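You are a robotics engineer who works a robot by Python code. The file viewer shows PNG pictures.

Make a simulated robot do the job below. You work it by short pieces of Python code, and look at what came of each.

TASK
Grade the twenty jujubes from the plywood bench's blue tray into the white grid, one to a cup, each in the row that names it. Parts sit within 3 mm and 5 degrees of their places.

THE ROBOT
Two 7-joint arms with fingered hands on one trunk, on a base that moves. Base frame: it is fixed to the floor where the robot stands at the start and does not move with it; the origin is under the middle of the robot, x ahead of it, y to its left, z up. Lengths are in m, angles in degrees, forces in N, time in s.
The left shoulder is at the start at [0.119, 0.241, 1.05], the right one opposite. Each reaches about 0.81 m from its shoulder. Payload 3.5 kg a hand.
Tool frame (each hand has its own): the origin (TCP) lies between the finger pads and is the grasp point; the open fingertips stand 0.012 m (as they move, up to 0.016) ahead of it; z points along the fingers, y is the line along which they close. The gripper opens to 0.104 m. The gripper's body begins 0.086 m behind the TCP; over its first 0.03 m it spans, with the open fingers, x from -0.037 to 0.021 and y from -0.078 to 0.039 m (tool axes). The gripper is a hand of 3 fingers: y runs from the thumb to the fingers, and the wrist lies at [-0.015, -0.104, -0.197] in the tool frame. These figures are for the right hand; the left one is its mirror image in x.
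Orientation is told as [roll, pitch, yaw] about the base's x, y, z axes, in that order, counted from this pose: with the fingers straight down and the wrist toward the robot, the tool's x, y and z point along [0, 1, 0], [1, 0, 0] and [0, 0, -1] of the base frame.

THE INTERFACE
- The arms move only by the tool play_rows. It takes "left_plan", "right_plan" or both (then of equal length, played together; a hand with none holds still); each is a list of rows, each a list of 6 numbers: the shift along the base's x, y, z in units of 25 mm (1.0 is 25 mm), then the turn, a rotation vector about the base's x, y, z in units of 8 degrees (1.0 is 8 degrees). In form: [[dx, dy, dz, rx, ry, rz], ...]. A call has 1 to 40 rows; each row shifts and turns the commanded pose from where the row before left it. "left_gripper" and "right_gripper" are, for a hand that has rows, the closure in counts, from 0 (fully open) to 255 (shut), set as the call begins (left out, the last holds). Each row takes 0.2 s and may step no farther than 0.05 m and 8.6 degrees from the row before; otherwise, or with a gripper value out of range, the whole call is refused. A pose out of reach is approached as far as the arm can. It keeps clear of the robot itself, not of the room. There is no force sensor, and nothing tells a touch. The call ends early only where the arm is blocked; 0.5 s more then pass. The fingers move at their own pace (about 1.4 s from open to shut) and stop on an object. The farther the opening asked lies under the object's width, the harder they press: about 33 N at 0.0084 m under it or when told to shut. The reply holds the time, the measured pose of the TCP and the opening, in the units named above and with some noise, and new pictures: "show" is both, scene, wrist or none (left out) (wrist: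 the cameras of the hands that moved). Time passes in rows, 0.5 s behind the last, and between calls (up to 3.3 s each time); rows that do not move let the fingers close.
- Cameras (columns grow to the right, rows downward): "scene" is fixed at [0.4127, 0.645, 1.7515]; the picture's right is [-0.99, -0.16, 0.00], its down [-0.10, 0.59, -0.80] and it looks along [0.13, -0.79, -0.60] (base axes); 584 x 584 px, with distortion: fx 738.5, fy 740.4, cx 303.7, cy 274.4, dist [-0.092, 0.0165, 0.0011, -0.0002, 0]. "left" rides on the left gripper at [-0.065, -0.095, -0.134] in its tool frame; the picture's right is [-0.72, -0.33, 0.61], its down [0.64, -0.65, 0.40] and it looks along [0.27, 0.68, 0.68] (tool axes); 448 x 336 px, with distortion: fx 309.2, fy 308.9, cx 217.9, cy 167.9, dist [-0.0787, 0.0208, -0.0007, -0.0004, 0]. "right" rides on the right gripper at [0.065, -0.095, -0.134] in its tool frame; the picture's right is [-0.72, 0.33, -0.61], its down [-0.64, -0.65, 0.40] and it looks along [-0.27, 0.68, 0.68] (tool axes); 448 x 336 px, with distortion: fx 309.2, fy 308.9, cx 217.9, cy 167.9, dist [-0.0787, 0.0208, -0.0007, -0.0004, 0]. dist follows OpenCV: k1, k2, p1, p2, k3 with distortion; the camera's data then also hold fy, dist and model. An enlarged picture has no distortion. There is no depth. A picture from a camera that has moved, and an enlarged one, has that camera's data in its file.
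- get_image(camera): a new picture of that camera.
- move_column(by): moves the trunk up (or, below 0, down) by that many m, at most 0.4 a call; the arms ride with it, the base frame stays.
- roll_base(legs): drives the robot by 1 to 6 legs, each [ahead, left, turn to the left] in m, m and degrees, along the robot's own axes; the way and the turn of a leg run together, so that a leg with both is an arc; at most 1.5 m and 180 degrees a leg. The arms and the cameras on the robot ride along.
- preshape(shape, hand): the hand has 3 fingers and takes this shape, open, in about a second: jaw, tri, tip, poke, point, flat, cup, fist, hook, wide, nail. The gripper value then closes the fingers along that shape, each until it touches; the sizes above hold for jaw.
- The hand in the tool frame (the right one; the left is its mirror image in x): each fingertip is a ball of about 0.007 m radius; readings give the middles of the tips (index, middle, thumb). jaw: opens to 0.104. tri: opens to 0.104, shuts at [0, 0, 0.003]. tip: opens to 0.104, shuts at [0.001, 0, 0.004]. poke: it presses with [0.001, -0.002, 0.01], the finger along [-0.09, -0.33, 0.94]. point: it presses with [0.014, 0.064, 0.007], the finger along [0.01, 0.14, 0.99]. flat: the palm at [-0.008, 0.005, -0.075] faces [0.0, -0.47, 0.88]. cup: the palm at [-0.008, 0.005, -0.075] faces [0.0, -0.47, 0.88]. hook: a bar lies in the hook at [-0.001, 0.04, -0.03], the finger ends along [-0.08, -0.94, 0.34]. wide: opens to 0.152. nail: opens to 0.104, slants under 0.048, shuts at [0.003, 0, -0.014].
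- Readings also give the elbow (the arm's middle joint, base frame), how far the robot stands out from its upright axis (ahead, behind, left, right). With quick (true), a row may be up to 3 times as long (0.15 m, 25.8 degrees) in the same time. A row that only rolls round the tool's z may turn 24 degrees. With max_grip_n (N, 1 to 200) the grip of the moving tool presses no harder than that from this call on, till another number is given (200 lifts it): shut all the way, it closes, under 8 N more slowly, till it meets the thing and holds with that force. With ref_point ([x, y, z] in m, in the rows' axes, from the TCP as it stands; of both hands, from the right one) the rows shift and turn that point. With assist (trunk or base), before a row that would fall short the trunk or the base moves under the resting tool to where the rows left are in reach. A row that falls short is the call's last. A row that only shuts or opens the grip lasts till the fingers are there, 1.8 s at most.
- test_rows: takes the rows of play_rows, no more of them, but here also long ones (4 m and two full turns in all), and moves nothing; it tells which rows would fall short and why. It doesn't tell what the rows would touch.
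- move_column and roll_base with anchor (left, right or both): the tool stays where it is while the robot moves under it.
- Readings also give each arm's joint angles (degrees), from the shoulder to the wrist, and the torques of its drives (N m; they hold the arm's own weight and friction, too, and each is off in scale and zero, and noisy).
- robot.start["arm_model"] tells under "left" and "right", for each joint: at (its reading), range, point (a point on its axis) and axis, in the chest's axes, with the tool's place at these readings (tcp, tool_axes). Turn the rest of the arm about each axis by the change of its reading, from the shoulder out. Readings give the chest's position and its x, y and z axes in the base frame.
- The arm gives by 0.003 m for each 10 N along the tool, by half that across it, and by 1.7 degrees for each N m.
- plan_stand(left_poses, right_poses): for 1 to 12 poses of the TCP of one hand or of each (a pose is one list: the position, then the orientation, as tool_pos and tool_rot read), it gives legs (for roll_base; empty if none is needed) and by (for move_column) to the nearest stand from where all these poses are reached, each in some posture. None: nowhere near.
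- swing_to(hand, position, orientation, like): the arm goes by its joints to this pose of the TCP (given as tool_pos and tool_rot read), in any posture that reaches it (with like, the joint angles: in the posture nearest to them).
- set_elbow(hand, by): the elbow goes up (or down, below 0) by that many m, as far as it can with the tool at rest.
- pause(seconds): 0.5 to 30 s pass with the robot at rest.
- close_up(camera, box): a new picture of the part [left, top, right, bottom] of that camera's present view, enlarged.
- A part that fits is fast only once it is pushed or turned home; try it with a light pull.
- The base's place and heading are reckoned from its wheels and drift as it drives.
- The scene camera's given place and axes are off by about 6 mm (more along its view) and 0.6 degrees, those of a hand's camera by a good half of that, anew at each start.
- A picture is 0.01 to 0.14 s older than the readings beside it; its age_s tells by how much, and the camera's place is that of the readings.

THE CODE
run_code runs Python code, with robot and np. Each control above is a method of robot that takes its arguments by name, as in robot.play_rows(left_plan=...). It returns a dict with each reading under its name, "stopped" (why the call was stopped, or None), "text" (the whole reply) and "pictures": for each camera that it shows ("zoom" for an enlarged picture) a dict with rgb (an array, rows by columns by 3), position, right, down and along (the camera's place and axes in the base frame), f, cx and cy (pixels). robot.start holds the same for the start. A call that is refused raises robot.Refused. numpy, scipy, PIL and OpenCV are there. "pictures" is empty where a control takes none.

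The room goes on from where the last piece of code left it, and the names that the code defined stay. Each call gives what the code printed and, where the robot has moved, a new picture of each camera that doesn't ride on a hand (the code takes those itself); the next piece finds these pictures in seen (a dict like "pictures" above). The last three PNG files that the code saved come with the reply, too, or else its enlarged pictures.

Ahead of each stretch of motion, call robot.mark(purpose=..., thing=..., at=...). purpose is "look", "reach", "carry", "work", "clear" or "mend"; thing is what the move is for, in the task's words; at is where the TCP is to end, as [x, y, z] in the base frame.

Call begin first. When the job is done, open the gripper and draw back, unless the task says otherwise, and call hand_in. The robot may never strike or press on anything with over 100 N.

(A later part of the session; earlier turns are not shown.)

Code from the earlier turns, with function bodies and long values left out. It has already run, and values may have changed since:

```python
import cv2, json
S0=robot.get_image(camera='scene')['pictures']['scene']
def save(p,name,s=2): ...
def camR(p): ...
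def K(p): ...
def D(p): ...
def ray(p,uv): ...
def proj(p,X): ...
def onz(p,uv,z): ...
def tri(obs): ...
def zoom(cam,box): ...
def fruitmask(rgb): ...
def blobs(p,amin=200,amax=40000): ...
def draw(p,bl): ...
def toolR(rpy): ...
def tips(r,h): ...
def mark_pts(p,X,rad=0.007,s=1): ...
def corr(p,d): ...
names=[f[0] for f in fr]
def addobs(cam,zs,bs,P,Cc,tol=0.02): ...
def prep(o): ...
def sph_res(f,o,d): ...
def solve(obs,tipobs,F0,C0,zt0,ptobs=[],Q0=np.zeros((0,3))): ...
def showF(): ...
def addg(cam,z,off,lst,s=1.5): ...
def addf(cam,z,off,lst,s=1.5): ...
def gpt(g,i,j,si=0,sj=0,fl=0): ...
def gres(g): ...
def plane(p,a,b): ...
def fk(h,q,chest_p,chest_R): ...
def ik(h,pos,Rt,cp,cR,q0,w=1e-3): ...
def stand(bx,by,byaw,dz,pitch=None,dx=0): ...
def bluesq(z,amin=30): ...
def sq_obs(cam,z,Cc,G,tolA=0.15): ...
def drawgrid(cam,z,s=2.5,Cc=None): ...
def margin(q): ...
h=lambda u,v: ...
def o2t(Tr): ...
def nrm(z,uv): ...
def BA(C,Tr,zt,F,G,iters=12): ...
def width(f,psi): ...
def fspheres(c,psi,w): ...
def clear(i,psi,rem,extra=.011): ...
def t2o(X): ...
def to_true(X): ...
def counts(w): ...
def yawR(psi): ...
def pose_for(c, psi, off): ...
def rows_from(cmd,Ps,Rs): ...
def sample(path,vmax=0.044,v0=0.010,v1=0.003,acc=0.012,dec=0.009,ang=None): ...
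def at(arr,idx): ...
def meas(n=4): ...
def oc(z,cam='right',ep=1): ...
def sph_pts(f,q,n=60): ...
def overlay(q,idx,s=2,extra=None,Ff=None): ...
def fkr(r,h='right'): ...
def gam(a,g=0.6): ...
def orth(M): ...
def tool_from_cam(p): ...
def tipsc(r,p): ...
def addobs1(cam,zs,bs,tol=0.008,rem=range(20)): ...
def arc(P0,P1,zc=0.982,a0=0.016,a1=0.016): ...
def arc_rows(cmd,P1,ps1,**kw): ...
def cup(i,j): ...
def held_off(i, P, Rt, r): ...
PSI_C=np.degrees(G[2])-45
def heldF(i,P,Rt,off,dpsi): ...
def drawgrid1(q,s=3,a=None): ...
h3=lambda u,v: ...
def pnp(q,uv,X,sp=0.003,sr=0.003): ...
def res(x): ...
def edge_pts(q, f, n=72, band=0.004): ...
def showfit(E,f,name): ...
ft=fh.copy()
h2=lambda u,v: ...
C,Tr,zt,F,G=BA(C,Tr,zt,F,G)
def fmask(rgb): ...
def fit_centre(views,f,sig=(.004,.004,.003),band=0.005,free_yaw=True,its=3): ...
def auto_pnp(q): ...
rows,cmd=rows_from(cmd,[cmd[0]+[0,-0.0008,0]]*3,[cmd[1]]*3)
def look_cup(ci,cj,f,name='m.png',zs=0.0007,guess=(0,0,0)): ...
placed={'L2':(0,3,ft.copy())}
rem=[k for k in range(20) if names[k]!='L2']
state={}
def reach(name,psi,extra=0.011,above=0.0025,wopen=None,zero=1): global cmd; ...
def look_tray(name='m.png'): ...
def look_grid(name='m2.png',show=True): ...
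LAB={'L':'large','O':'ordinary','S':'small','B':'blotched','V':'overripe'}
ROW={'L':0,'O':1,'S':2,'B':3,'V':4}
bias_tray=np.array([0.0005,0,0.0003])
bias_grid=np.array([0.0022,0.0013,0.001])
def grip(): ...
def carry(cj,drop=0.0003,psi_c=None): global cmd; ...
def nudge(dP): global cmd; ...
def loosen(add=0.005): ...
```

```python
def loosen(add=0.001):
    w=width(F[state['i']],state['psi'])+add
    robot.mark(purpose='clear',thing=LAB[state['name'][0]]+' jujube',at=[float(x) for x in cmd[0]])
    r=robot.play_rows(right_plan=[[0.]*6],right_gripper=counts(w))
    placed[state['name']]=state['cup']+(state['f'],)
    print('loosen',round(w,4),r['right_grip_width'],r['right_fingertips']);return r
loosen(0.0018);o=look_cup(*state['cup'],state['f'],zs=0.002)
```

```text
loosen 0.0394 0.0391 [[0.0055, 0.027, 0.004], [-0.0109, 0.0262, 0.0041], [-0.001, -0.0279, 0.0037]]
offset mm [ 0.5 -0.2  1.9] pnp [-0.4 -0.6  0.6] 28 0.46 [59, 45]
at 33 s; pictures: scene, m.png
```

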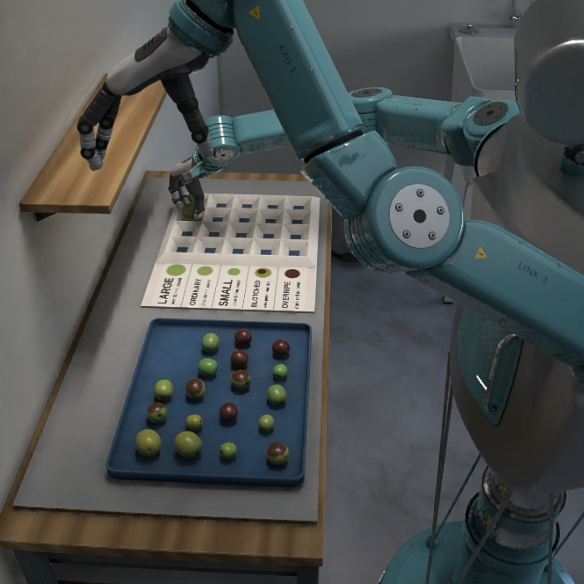

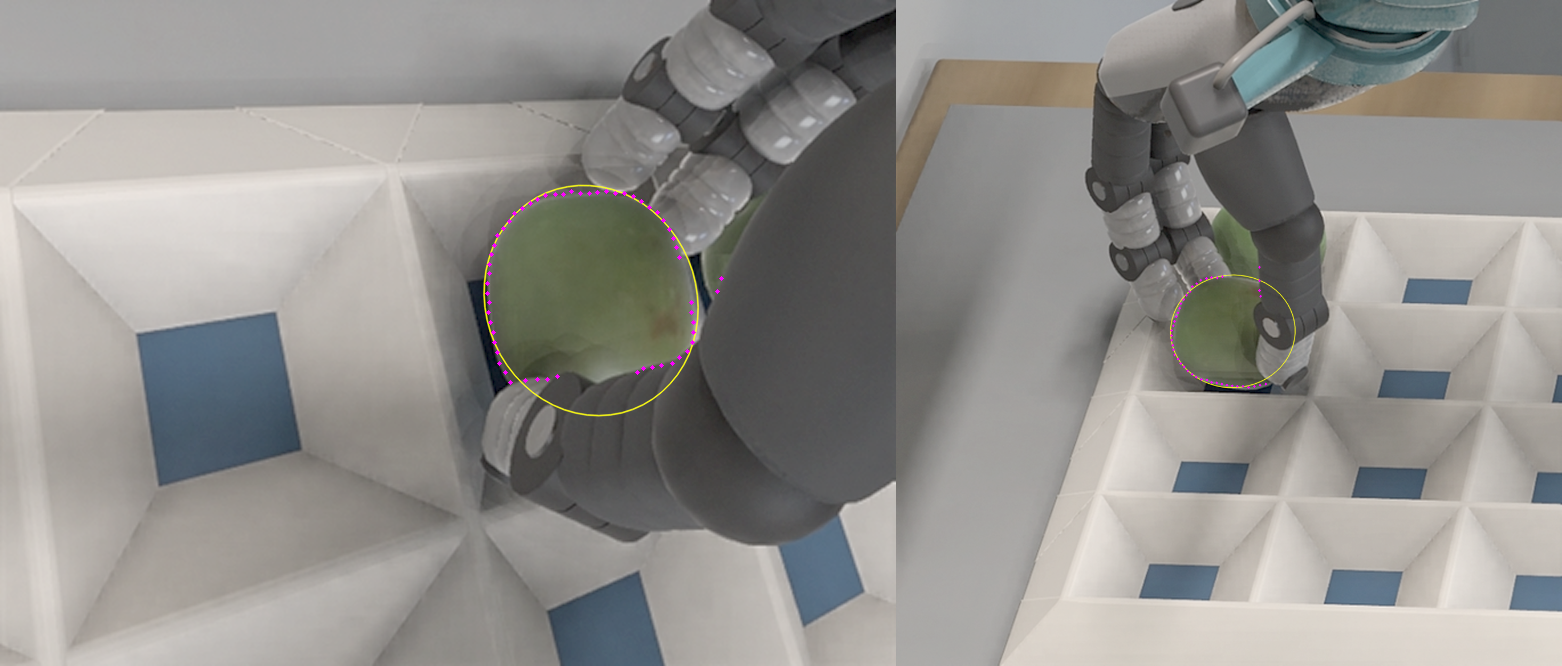

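```python
def cl(name): 
    i=names.index(name);print(name,'best',round(np.degrees(F[i,3])%180-90),[(p,round(clear(i,p,rem)*1000)) for p in range(-30,81,10)])
cl('L3');cl('L4')
r=reach('L3',52);look_tray();g_=look_grid()
```

```text
L3 best 37 [(-30, 12), (-20, 7), (-10, 2), (0, -1), (10, -2), (20, 0), (30, 3), (40, 8), (50, 12), (60, 17), (70, 13), (80, 9)]
L4 best 74 [(-30, 5), (-20, 1), (-10, -2), (0, -2), (10, 0), (20, -2), (30, -1), (40, 1), (50, 5), (60, 10), (70, 6), (80, 3)]
reach L3 rows 20 clear 13 None open 0.0482 read-cmd [ 1.6 -0.8  0.2] [ 0.2 -1.2  0.7] [0.3, -0.1, 51.5] [75.0, 5.9, -74.5, 57.7, 56.0, -53.3, 16.0]
fruit in tool frame mm [-0.4 -2.6  7. ] 72
L2 (0, 3) [-1.5 -1.7] |2.3| 56; L1 (0, 2) [-0.3 -3.7] |3.7| 57;
at 37 s; pictures: scene, m.png, m2.png
```

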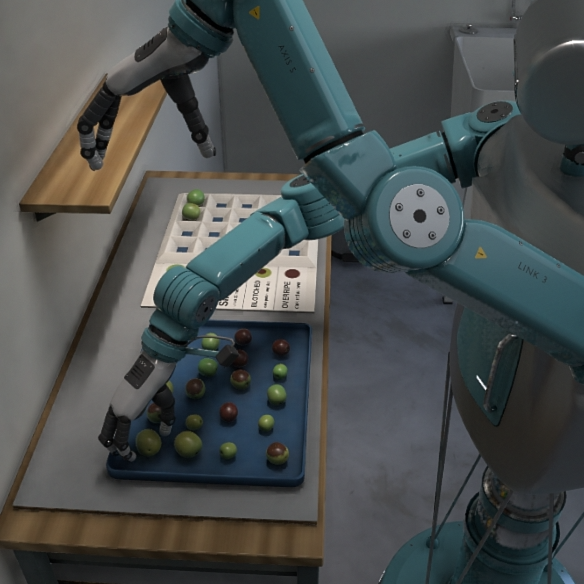

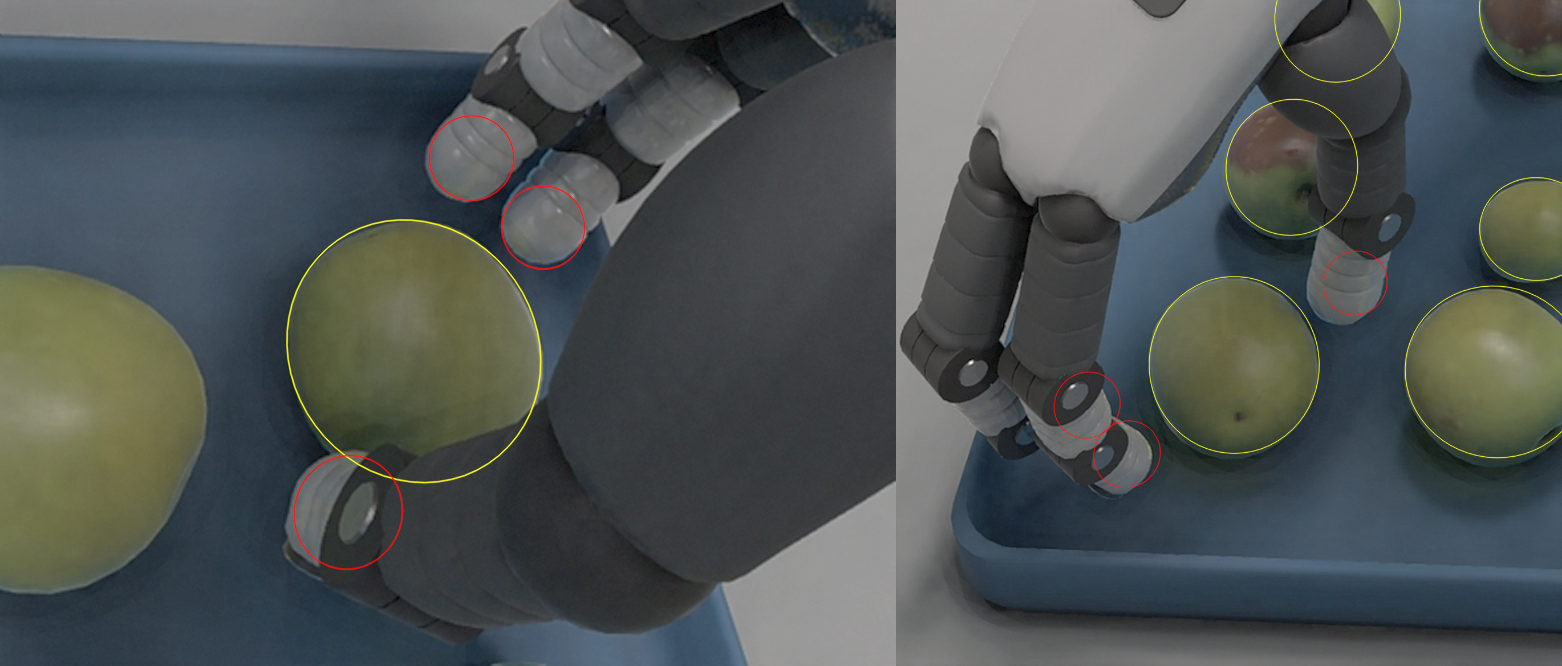

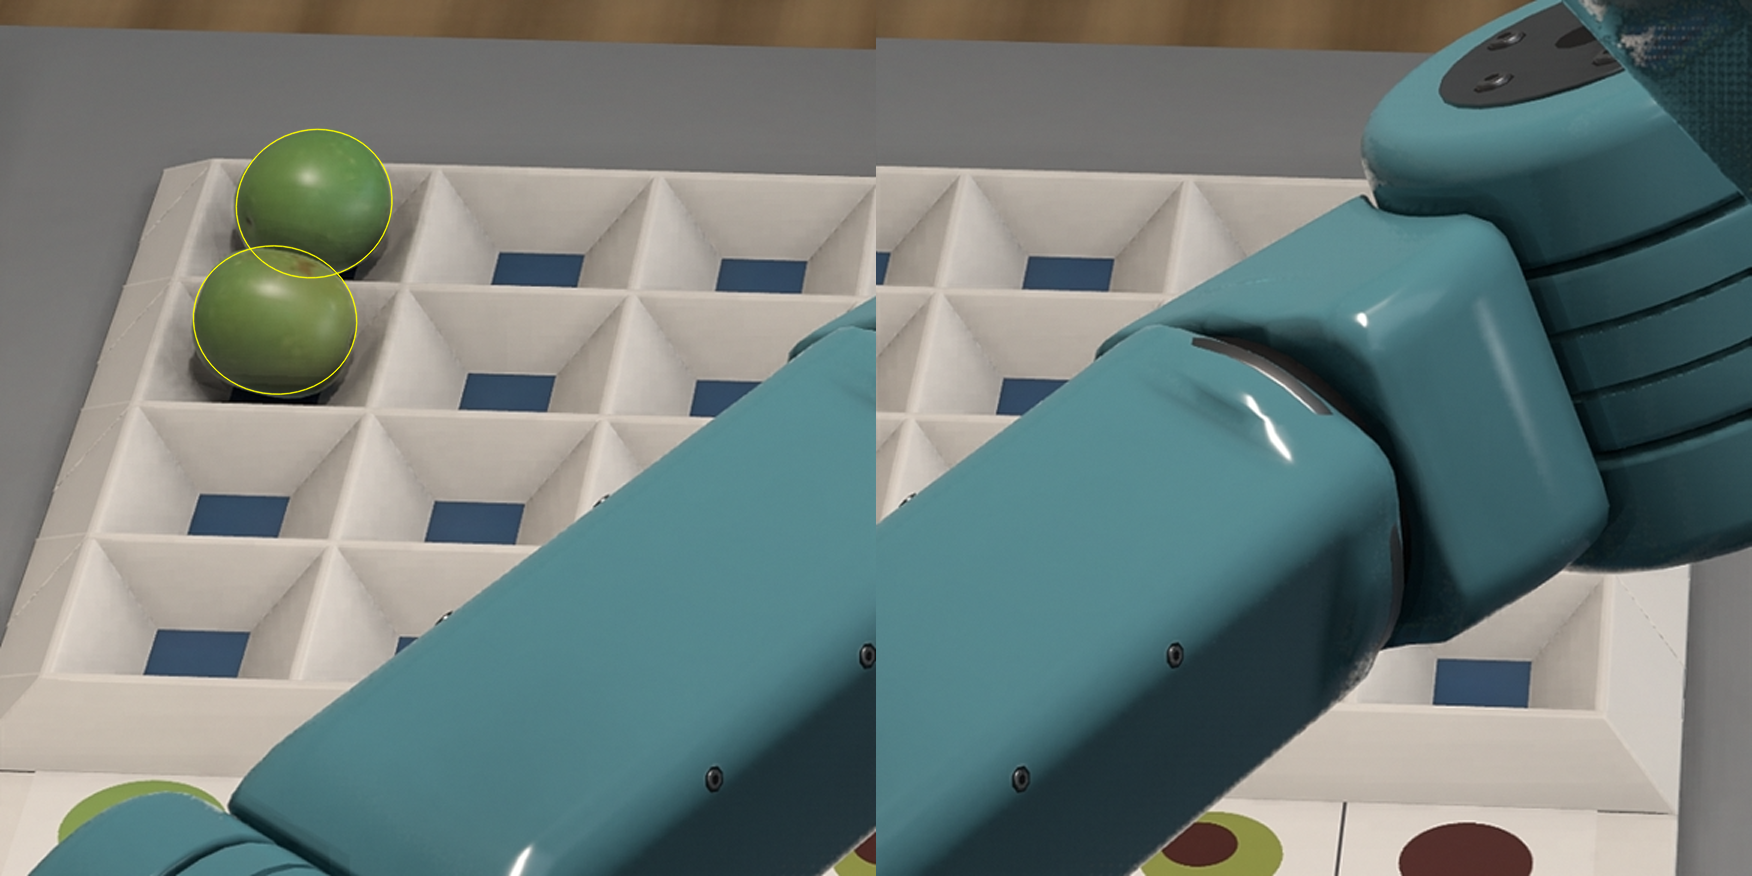

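```python
ZR=0.0012
def look_grid(name='m2.png',show=True):
    Zs_=zoom('scene',[160,175,260,275]);Zs2=zoom('scene',[225,175,325,275]);out={}
    for n,(ci,cj,f) in placed.items():
        z=Zs_ if ci<=2 else Zs2
        tgt=cup(ci,cj)+[0,0,f[5]+ZR];g=f.copy();g[:3]=tgt
        ff,E=fit_centre([oc(z,'scene')],g,sig=(.005,.005,.0001),band=0.007);out[n]=(ff,E[0][1],ci<=2)
        o=(ff[:3]-tgt)*1000;print(n,(ci,cj),np.round(o[:2],1),'|%.1f|'%np.hypot(*o[:2]),len(E[0][1]),end='; ')
    print()
    if show:
        A=[overlay(oc(z,'scene'),[],1.5,None,[v[0] for v in out.values() if v[2]==(k==0)]) for k,z in enumerate((Zs_,Zs2))]
        save(np.hstack(A),name,1)
    return out
def put(cj,drop=0.0003,lo=0.001):
    global bias_grid
    grip();r=carry(cj,drop)
    assert r['stopped'] is None and r['right_grip_width']>2*state['f'][5]-0.011,'lost?'
    o=look_cup(*state['cup'],state['f'],zs=0.002,name='m3.png',guess=(0,0,.0012+drop))
    assert np.hypot(*o[:2])<0.002,'off the middle'
    bias_grid[:2]-=0.4*o[:2]
    loosen(lo);o=look_cup(*state['cup'],state['f'],zs=0.002,name='m3.png',guess=(0,0,.0012))
    assert np.hypot(*o[:2])<0.0027,'rolled'
bias_grid[:2]-=0.4*np.array([.0015,.0004])
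put(1);cl('L4');r=reach('L4',55);look_tray();g_=look_grid()
```

```text
grip 0.0318 expected 0.0365 [[0.0058, 0.0226, 0.0043], [-0.012, 0.0214, 0.0037], [-0.0001, -0.0237, 0.0024]]
carry L3 (0, 1) rows 18 None grip 0.0294 read-cmd [ 1.2 -2.3 -0.2] [-0.4 -3.1  1.1] [0.1, -0.2, -39.0] [66.9, 58.4, -66.9, 71.0, 41.0, -69.3, 73.4]
offset mm [2.2 1.2 1.5] pnp [-1.5 -0.1  0.9] 29 0.43 [56, 45]
Traceback (most recent call last):
  File "code42", line 25, in <module>
    put(1);cl('L4');r=reach('L4',55);look_tray();g_=look_grid()
    ~~~^^^
  File "code42", line 20, in put
    assert np.hypot(*o[:2])<0.002,'off the middle'
           ^^^^^^^^^^^^^^^^^^^^^^
AssertionError: off the middle
at 42 s; pictures: scene, m3.png
```

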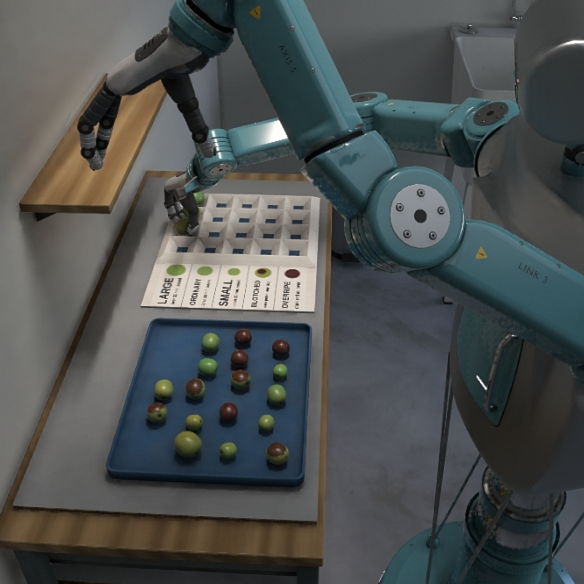

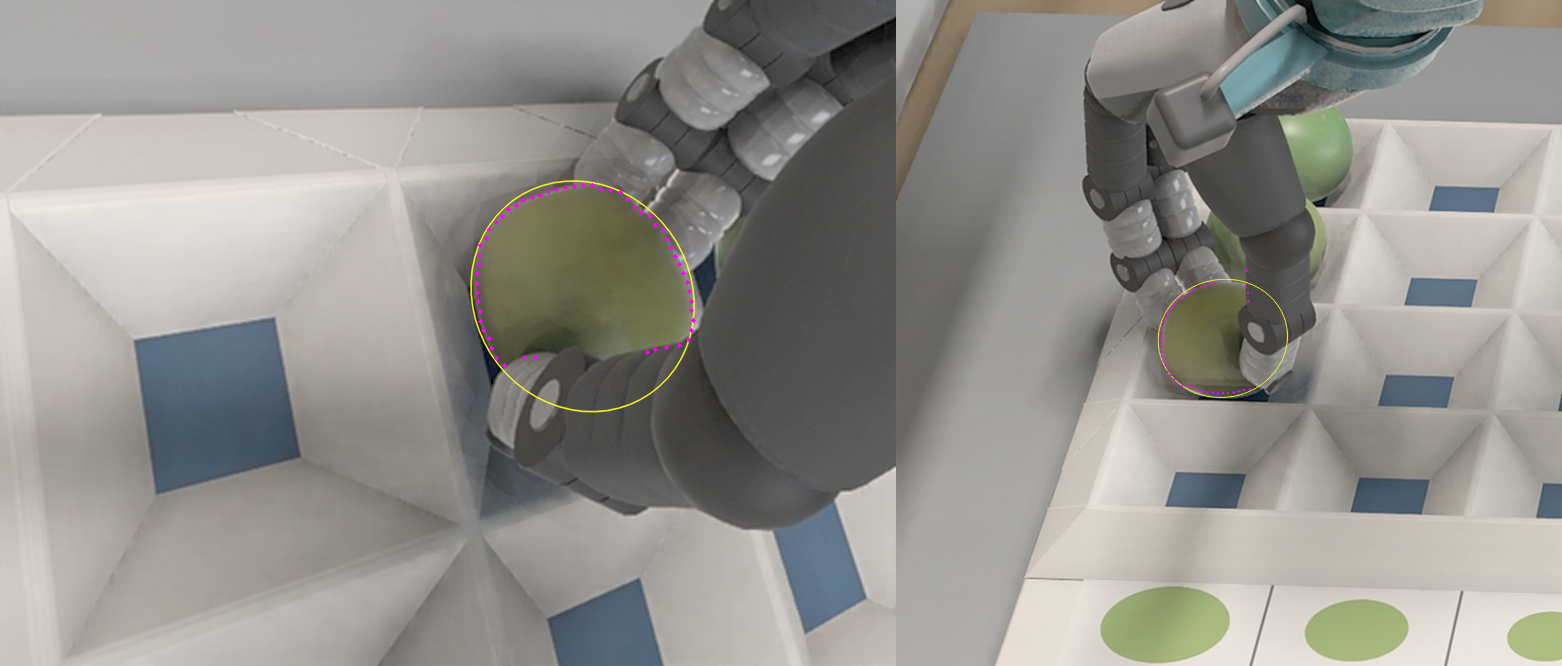

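```python
nudge([-0.0018,-0.001,0.0002]);bias_grid[:2]-=0.6*np.array([.0022,.0012])
o=look_cup(*state['cup'],state['f'],zs=0.002,name=None,guess=(0,0,.0012))
loosen(0.001);o=look_cup(*state['cup'],state['f'],zs=0.002,name='m3.png',guess=(0,0,.0012))
assert np.hypot(*o[:2])<0.0027,'rolled'
cl('L4');r=reach('L4',55);look_tray();g_=look_grid()
```

```text
offset mm [1.3 0.3 1.3] pnp [-0.4  0.   0.9] 29 0.49 [54, 44]
loosen 0.0375 0.0363 [[0.0061, 0.0243, 0.0042], [-0.0113, 0.022, 0.0027], [0.0009, -0.027, 0.0029]]
offset mm [-0.1  2.6  1.6] pnp [-0.9 -0.1  0.6] 27 0.49 [62, 47]
L4 best 74 [(-30, 11), (-20, 12), (-10, 9), (0, 7), (10, 8), (20, 10), (30, 14), (40, 18), (50, 16), (60, 11), (70, 6), (80, 3)]
reach L4 rows 19 clear 13 None open 0.0465 read-cmd [-1.3 -1.3 -0.7] [-1.6 -1.6 -0. ] [0.0, 0.0, 54.9] [73.2, 13.0, -78.3, 77.9, 51.0, -57.3, 27.3]
fruit in tool frame mm [-0.7  1.5  6.3] 69
L2 (0, 3) [-1.4 -0.5] |1.5| 55; L1 (0, 2) [-0.4 -2.2] |2.2| 46; L3 (0, 1) [3.3 0.9] |3.4| 58;
at 50 s; pictures: scene, m3.png, m.png, m2.png
```

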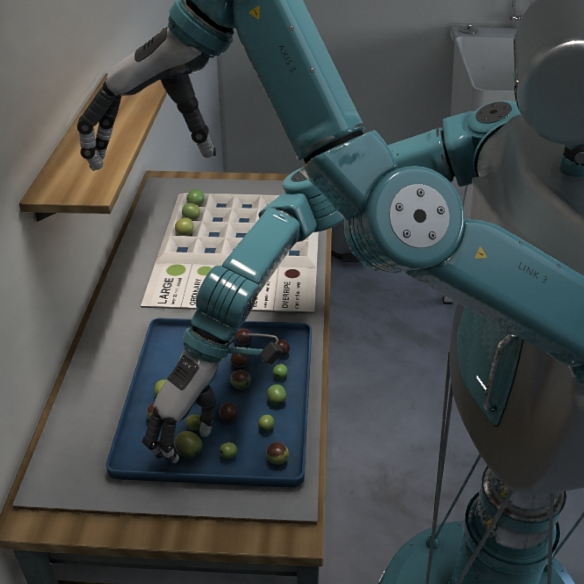

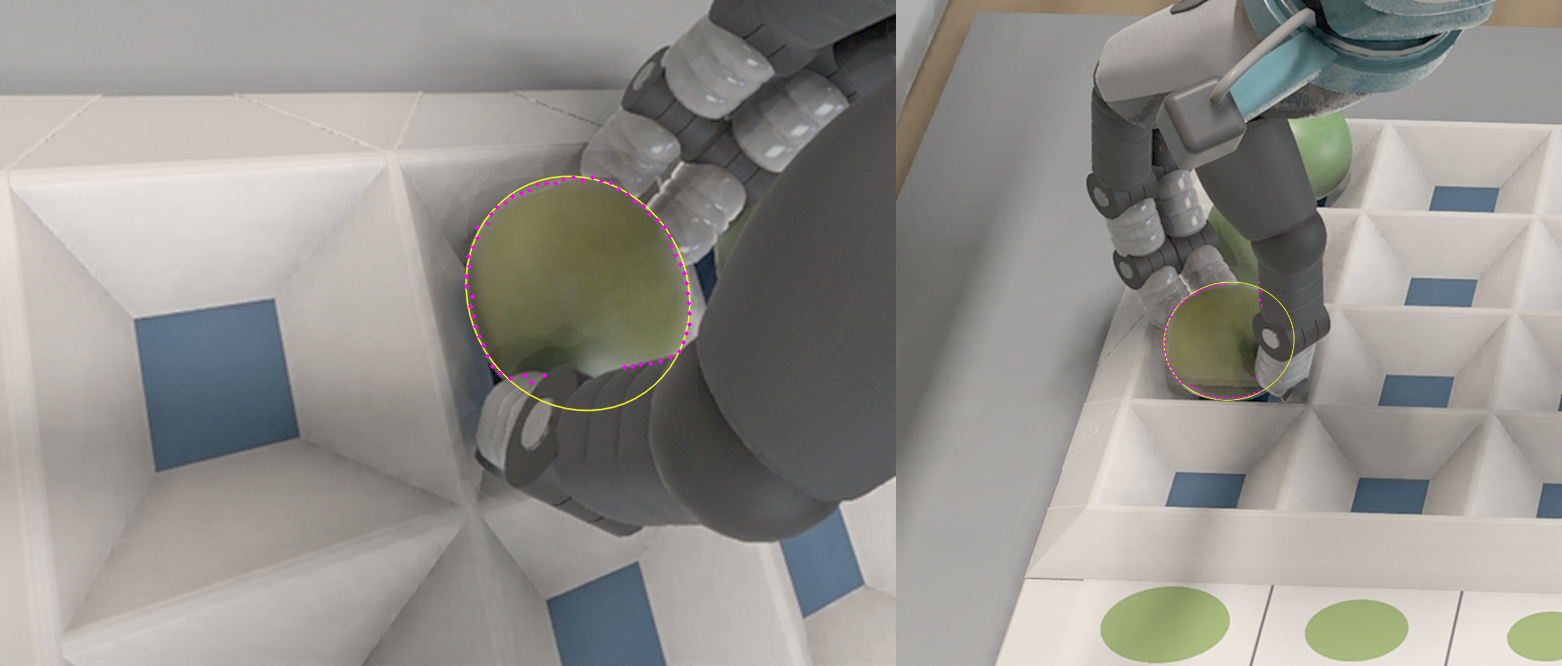

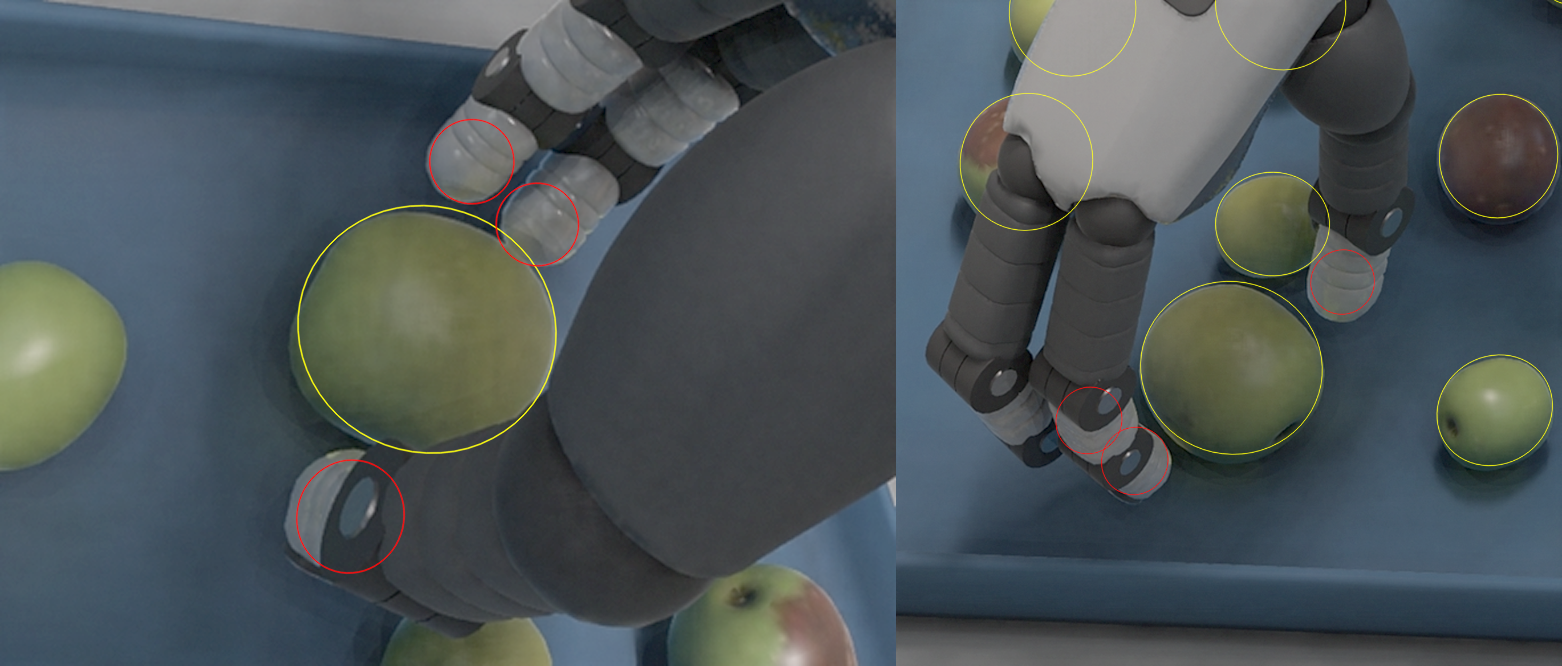

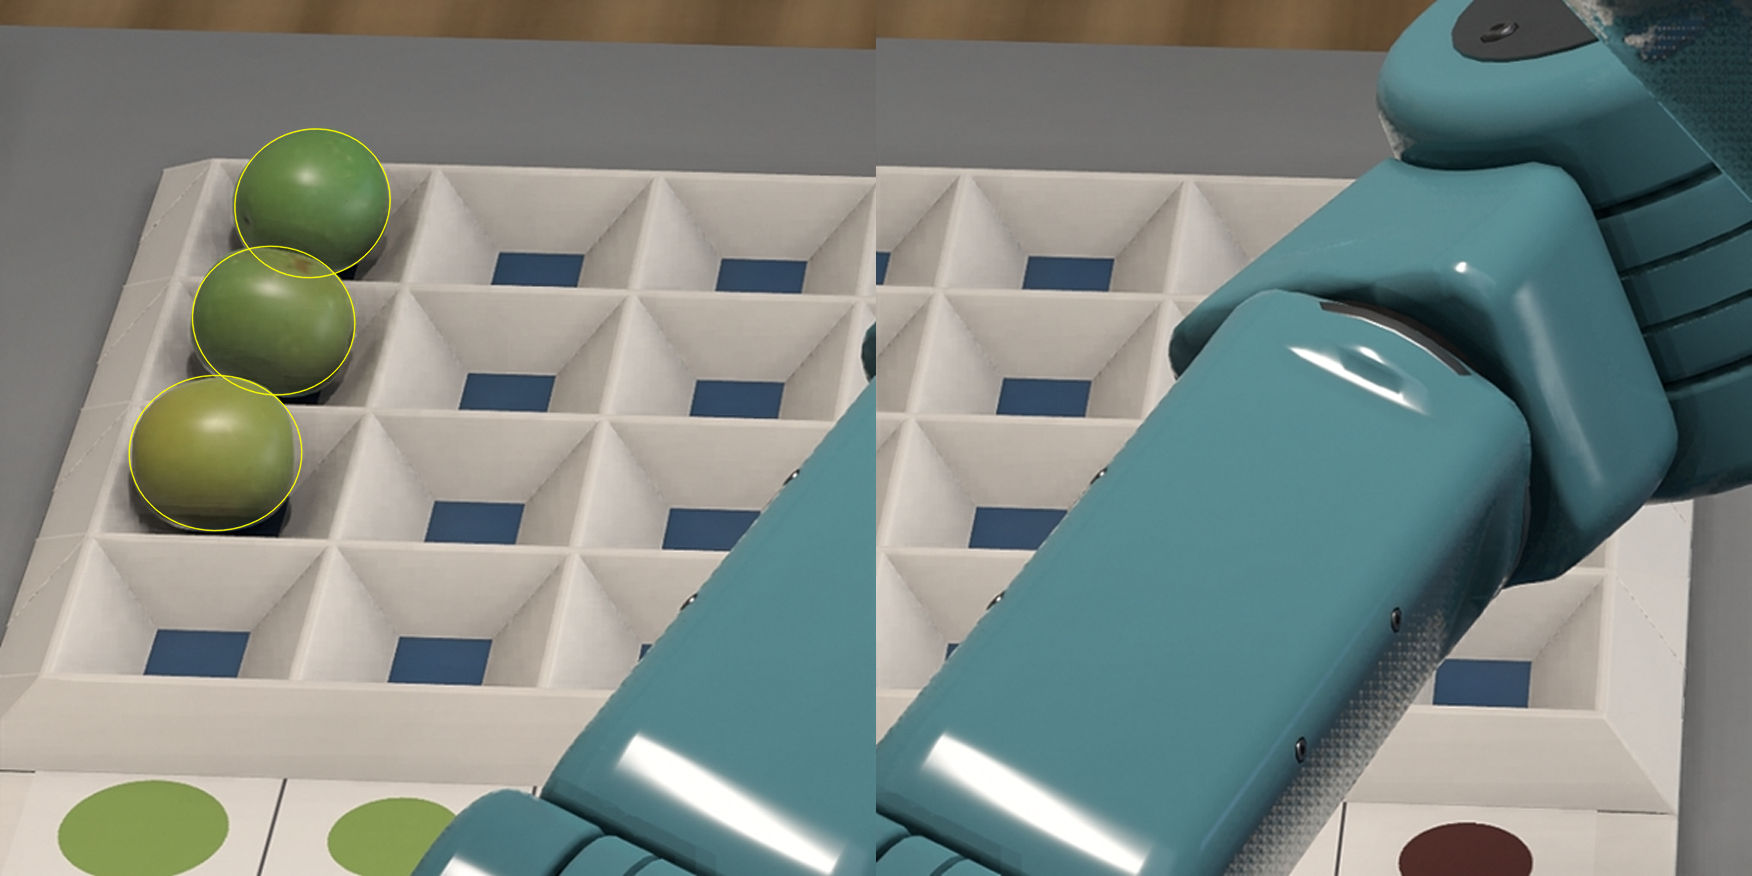

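```python
g_=look_grid(show=False)
z=zoom('scene',[160,180,220,240]);save(z,'m.png',1.5)
```

```text
L2 (0, 3) [-1.5 -0.6] |1.6| 56; L1 (0, 2) [-0.4 -2.3] |2.4| 46; L3 (0, 1) [3.3 0.8] |3.4| 59;
at 50 s; pictures: m.png
```

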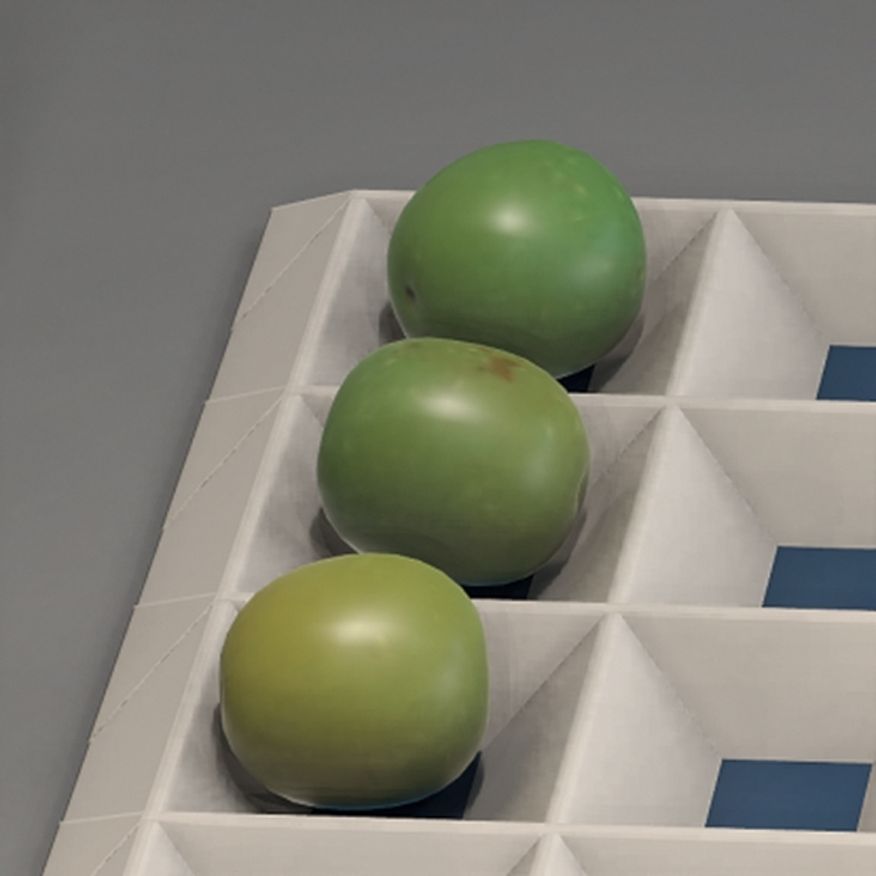

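```python
def grip(n=3):
    r=robot.play_rows(right_plan=[[0.]*6],right_gripper=255,max_grip_n=n)
    w=width(F[state['i']],state['psi'])
    print('grip',r['right_grip_width'],'expected',round(w,4),r['right_fingertips'],'t',r['time_s']-state['r']['time_s'])
    assert abs(r['right_grip_width']-(w-0.003))<0.005,'grip width unexpected'
    return r
put(0,lo=0.003)
```

```text
grip 0.0326 expected 0.0369 [[0.0062, 0.0232, 0.0037], [-0.011, 0.023, 0.004], [0.0002, -0.0235, 0.0025]] t 1.5
carry L4 (0, 0) rows 18 None grip 0.0303 read-cmd [ 2.  -2.2  0.9] [-0.8 -3.8  1. ] [0.2, -0.3, -38.7] [67.1, 54.9, -67.2, 76.7, 37.9, -75.6, 79.6]
offset mm [ 1.4 -1.4  2. ] pnp [-1.2 -0.4  0.7] 15 0.43 [54, 42]
loosen 0.0399 0.0397 [[0.0061, 0.0299, 0.0032], [-0.0112, 0.0266, 0.0034], [-0.0001, -0.0274, 0.0036]]
offset mm [ 0.2 -0.1  1.9] pnp [-1.1  0.4  0.4] 15 0.45 [56, 43]
at 57 s; pictures: scene, m3.png
```

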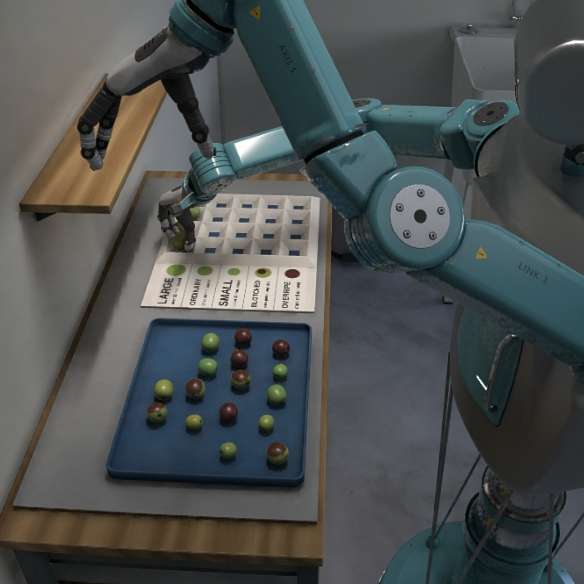

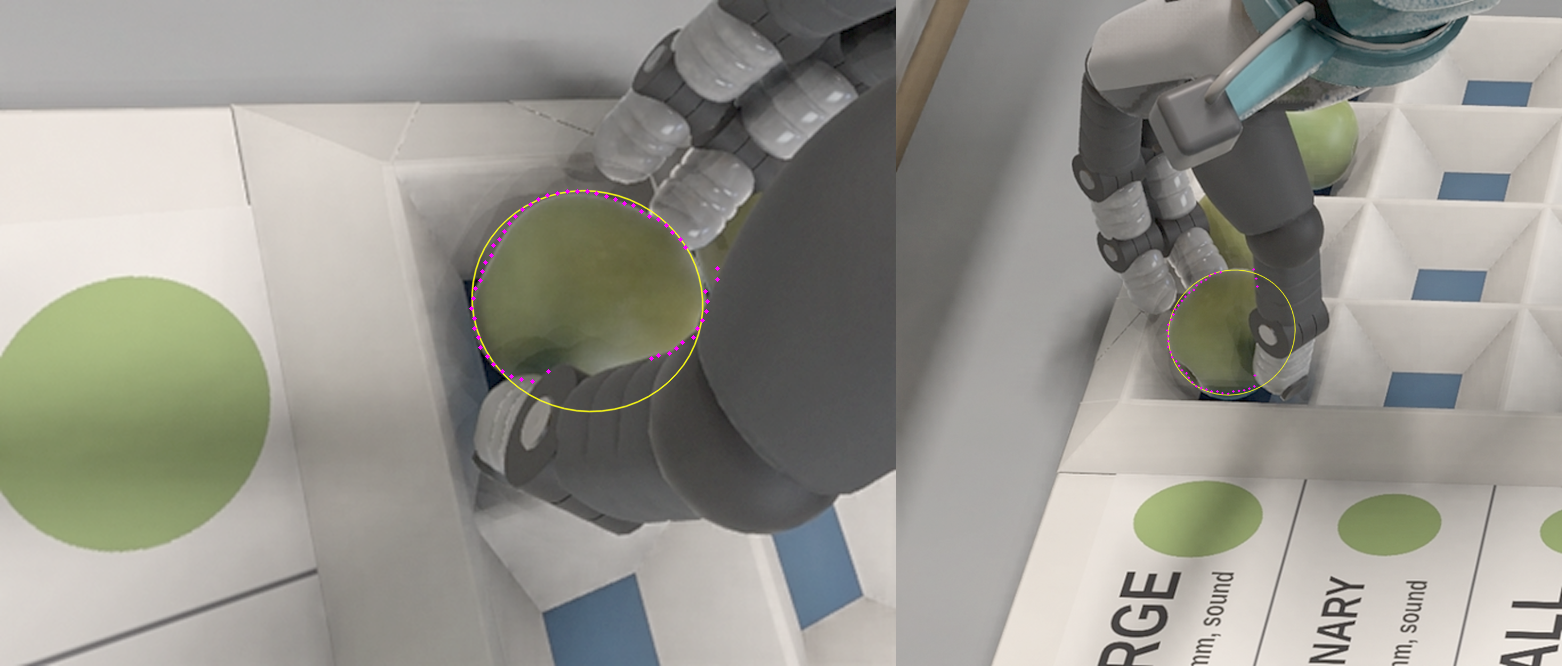

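```python
for n in ('B1','B2','B3','B4'): cl(n)
r=reach('B3',25,wopen=0.043);look_tray();g_=look_grid()
```

```text
B1 best 57 [(-30, 5), (-20, 8), (-10, 7), (0, 7), (10, 8), (20, 12), (30, 15), (40, 18), (50, 19), (60, 15), (70, 10), (80, 6)]
B2 best 45 [(-30, 4), (-20, 0), (-10, -2), (0, -2), (10, -1), (20, -2), (30, -2), (40, -1), (50, 1), (60, 5), (70, 2), (80, 0)]
B3 best 23 [(-30, 7), (-20, 12), (-10, 12), (0, 12), (10, 14), (20, 17), (30, 20), (40, 17), (50, 12), (60, 7), (70, 3), (80, -1)]
B4 best 66 [(-30, 15), (-20, 18), (-10, 21), (0, 22), (10, 21), (20, 21), (30, 22), (40, 25), (50, 29), (60, 30), (70, 29), (80, 25)]
reach B3 rows 17 clear 18 None open 0.0443 read-cmd [-1.2 -1.6  0.8] [-0.5 -2.7 -0.5] [-0.3, 0.3, 24.4] [73.4, 14.4, -77.3, 74.5, 37.9, -66.8, 54.3]
code24:19: RuntimeWarning: invalid value encountered in sqrt
  t=np.linspace(0,2*np.pi,n)[:,None];P=e/d+np.sqrt(1-1/d**2)*(a*np.cos(t)+b*np.sin(t))
fruit in tool frame mm [0.9 1.1 5.8] 0
L2 (0, 3) [-1.4 -0.5] |1.5| 56; L1 (0, 2) [-0.5 -2.1] |2.2| 46; L3 (0, 1) [3.1 1.3] |3.4| 45; L4 (0, 0) [ 3.4 -1.8] |3.9| 57;
at 61 s; pictures: scene, m.png, m2.png
```

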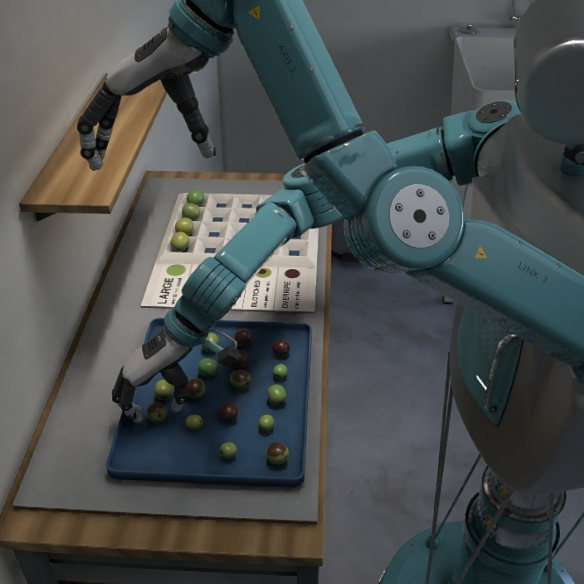

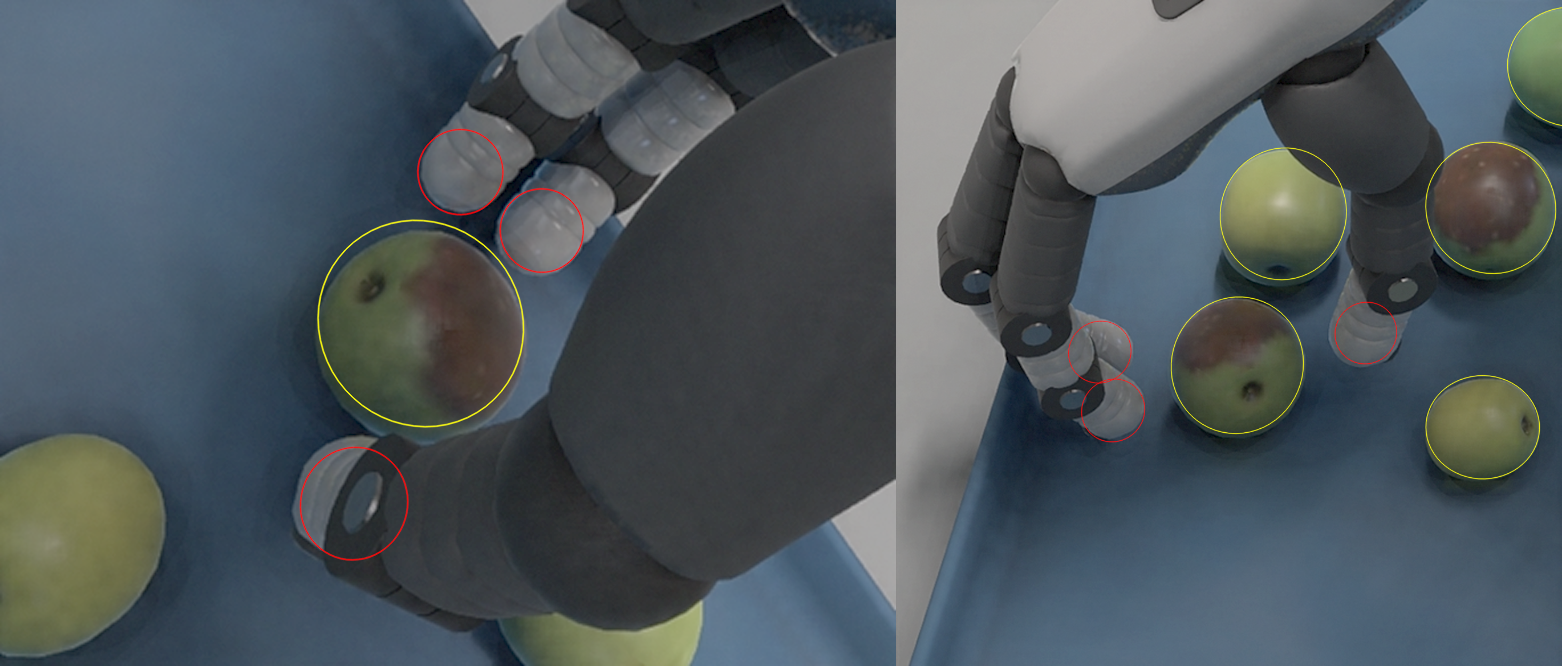

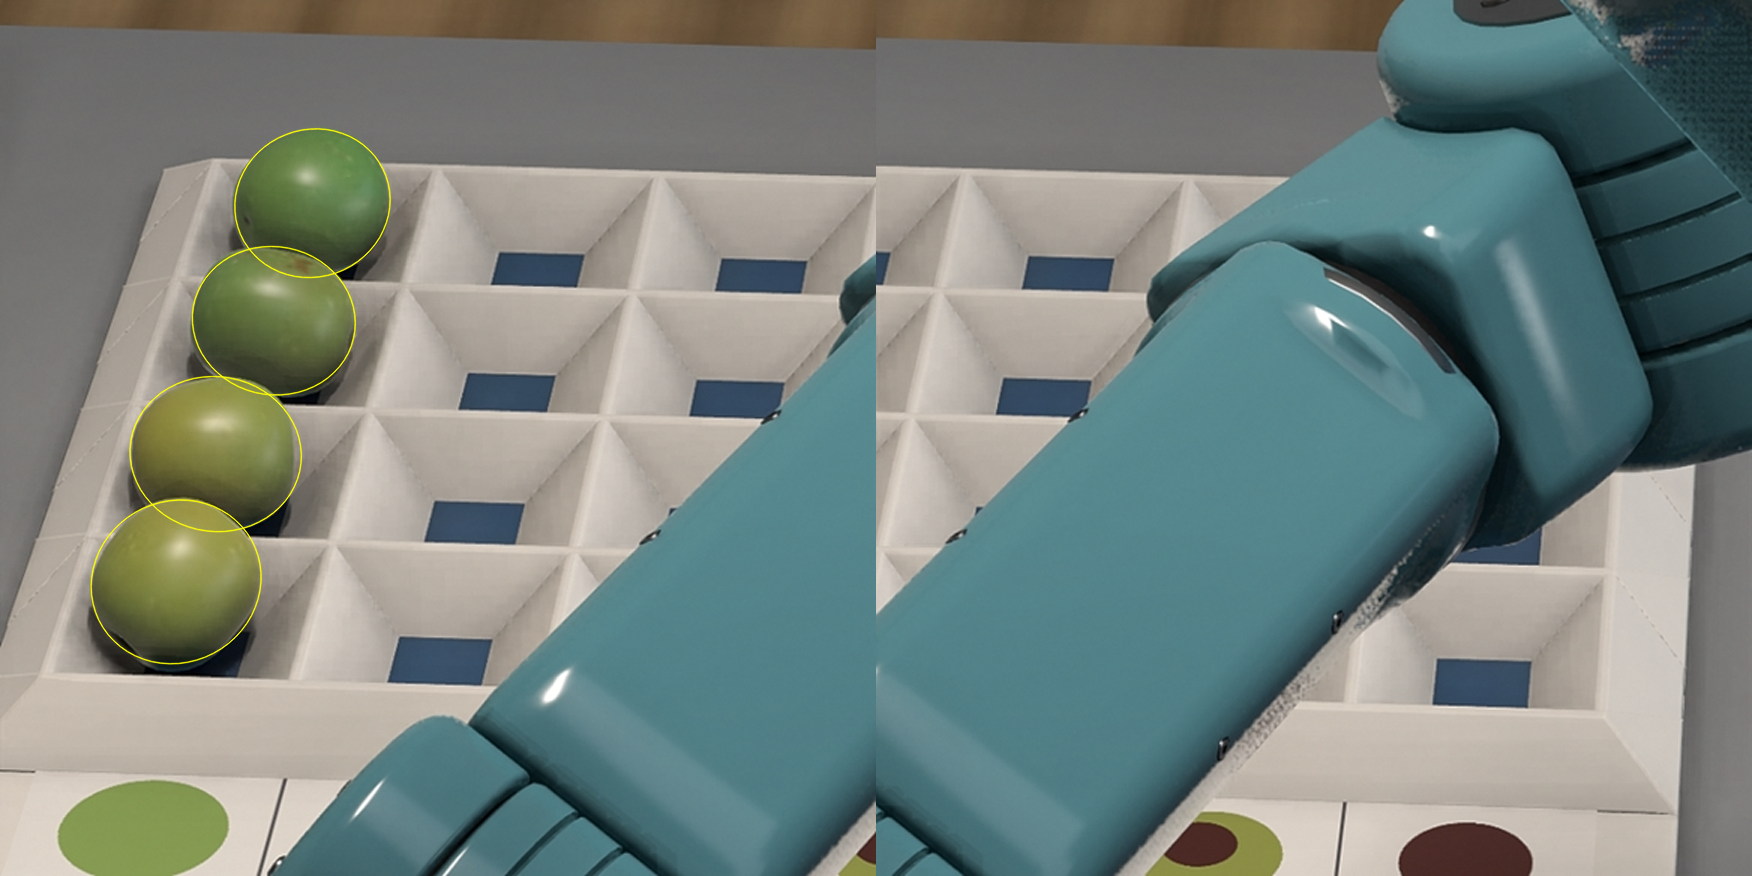

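```python
fmask_cup=fmask
def fmask_tray(rgb):
    a=cv2.GaussianBlur(rgb.astype(np.float32),(0,0),1.2);R,Gc,B=a[...,0],a[...,1],a[...,2]
    return (np.maximum(R+1,Gc-1)>1.04*B)
_look_tray=look_tray
def look_tray(name='m.png'):
    global fmask
    fmask=fmask_tray
    try: _look_tray(name)
    finally: fmask=fmask_cup
look_tray()
def grip(n=3,shift=None):
    global cmd
    rows=[[0.]*6]
    if shift is not None:
        rows,cmd=rows_from(cmd,[cmd[0]+np.asarray(shift)]*5,[cmd[1]]*5)
    r=robot.play_rows(right_plan=rows,right_gripper=255,max_grip_n=n)
    w=width(F[state['i']],state['psi'])
    print('grip',r['right_grip_width'],'expected',round(w,4),r['right_fingertips'],'t',round(r['time_s']-state['r']['time_s'],1))
    assert abs(r['right_grip_width']-(w-0.003))<0.005,'grip width unexpected'
    return r
def wall_gap(tipsP,ci,cj,rad=0.007):
    c,s=np.cos(G[2]),np.sin(G[2]);out=[]
    for p in tipsP:
        v=p-cup(ci,cj);a=abs(c*v[0]+s*v[1]);b=abs(-s*v[0]+c*v[1]);u=max(a,b)
        prof=np.array([[0,0],[G[7],0],[.0265,G[5]-G[6]],[.0295,G[5]-G[6]]]);pp=at(prof,np.linspace(0,3,300))
        out.append(np.linalg.norm(pp-[u,v[2]],axis=1).min()-rad)
    return np.round(np.array(out)*1000,1)
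for rr in (.0115,.0135,.015,.018):
  for ab in (.0025,.004,.0055):
    o_=[]
    for w in (2*rr-.005,2*rr+.003,2*rr+.009):
        Rt=yawR(PSI_C);tp=np.array([[.006,w/2+.007,.004],[-.011,w/2+.007,.004],[0,-w/2-.007,.003]])
        P=cup(2,1)+[0,0,rr+.0012]-Rt@np.array([-.0015,0,.0035+ab]);o_.append(wall_gap(P+tp@Rt.T,2,1))
    print(rr,ab,*o_)
```

```text
fruit in tool frame mm [ 0.3 -0.5  5.8] 72
0.0115 0.0025 [ 0.3 -0.6  3.8] [-1.5 -2.4  2. ] [-2.9 -3.8  0.6]
0.0115 0.004 [1.4 0.5 5. ] [-0.4 -1.3  3.1] [-1.8 -2.7  1.8]
0.0115 0.0055 [2.6 1.7 6.1] [ 0.7 -0.1  4.3] [-0.6 -1.5  2.9]
0.0135 0.0025 [0.9 0.  4.4] [-0.9 -1.8  2.6] [-2.3 -3.2  1.2]
0.0135 0.004 [2.  1.1 5.6] [ 0.2 -0.7  3.8] [-1.2 -1.8  2.4]
0.0135 0.0055 [3.2 2.3 6.7] [1.3 0.5 4.9] [ 0.1 -0.5  3.5]
0.015 0.0025 [1.4 0.5 4.9] [-0.5 -1.3  3.1] [-1.7 -2.2  1.7]
0.015 0.004 [2.5 1.6 6. ] [ 0.7 -0.   4.2] [-0.4 -0.7  2.8]
0.015 0.0055 [3.6 2.8 7.2] [1.9 1.3 5.4] [1.1 0.8 4. ]
0.018 0.0025 [2.3 1.6 5.8] [1.1 0.8 4. ] [0.7 0.7 2.8]
0.018 0.004 [3.6 3.  7. ] [2.5 2.2 5.2] [2.2 2.2 4.2]
0.018 0.0055 [4.9 4.4 8.1] [4.  3.7 6.5] [3.7 3.7 5.6]
at 61 s; pictures: m.png
```

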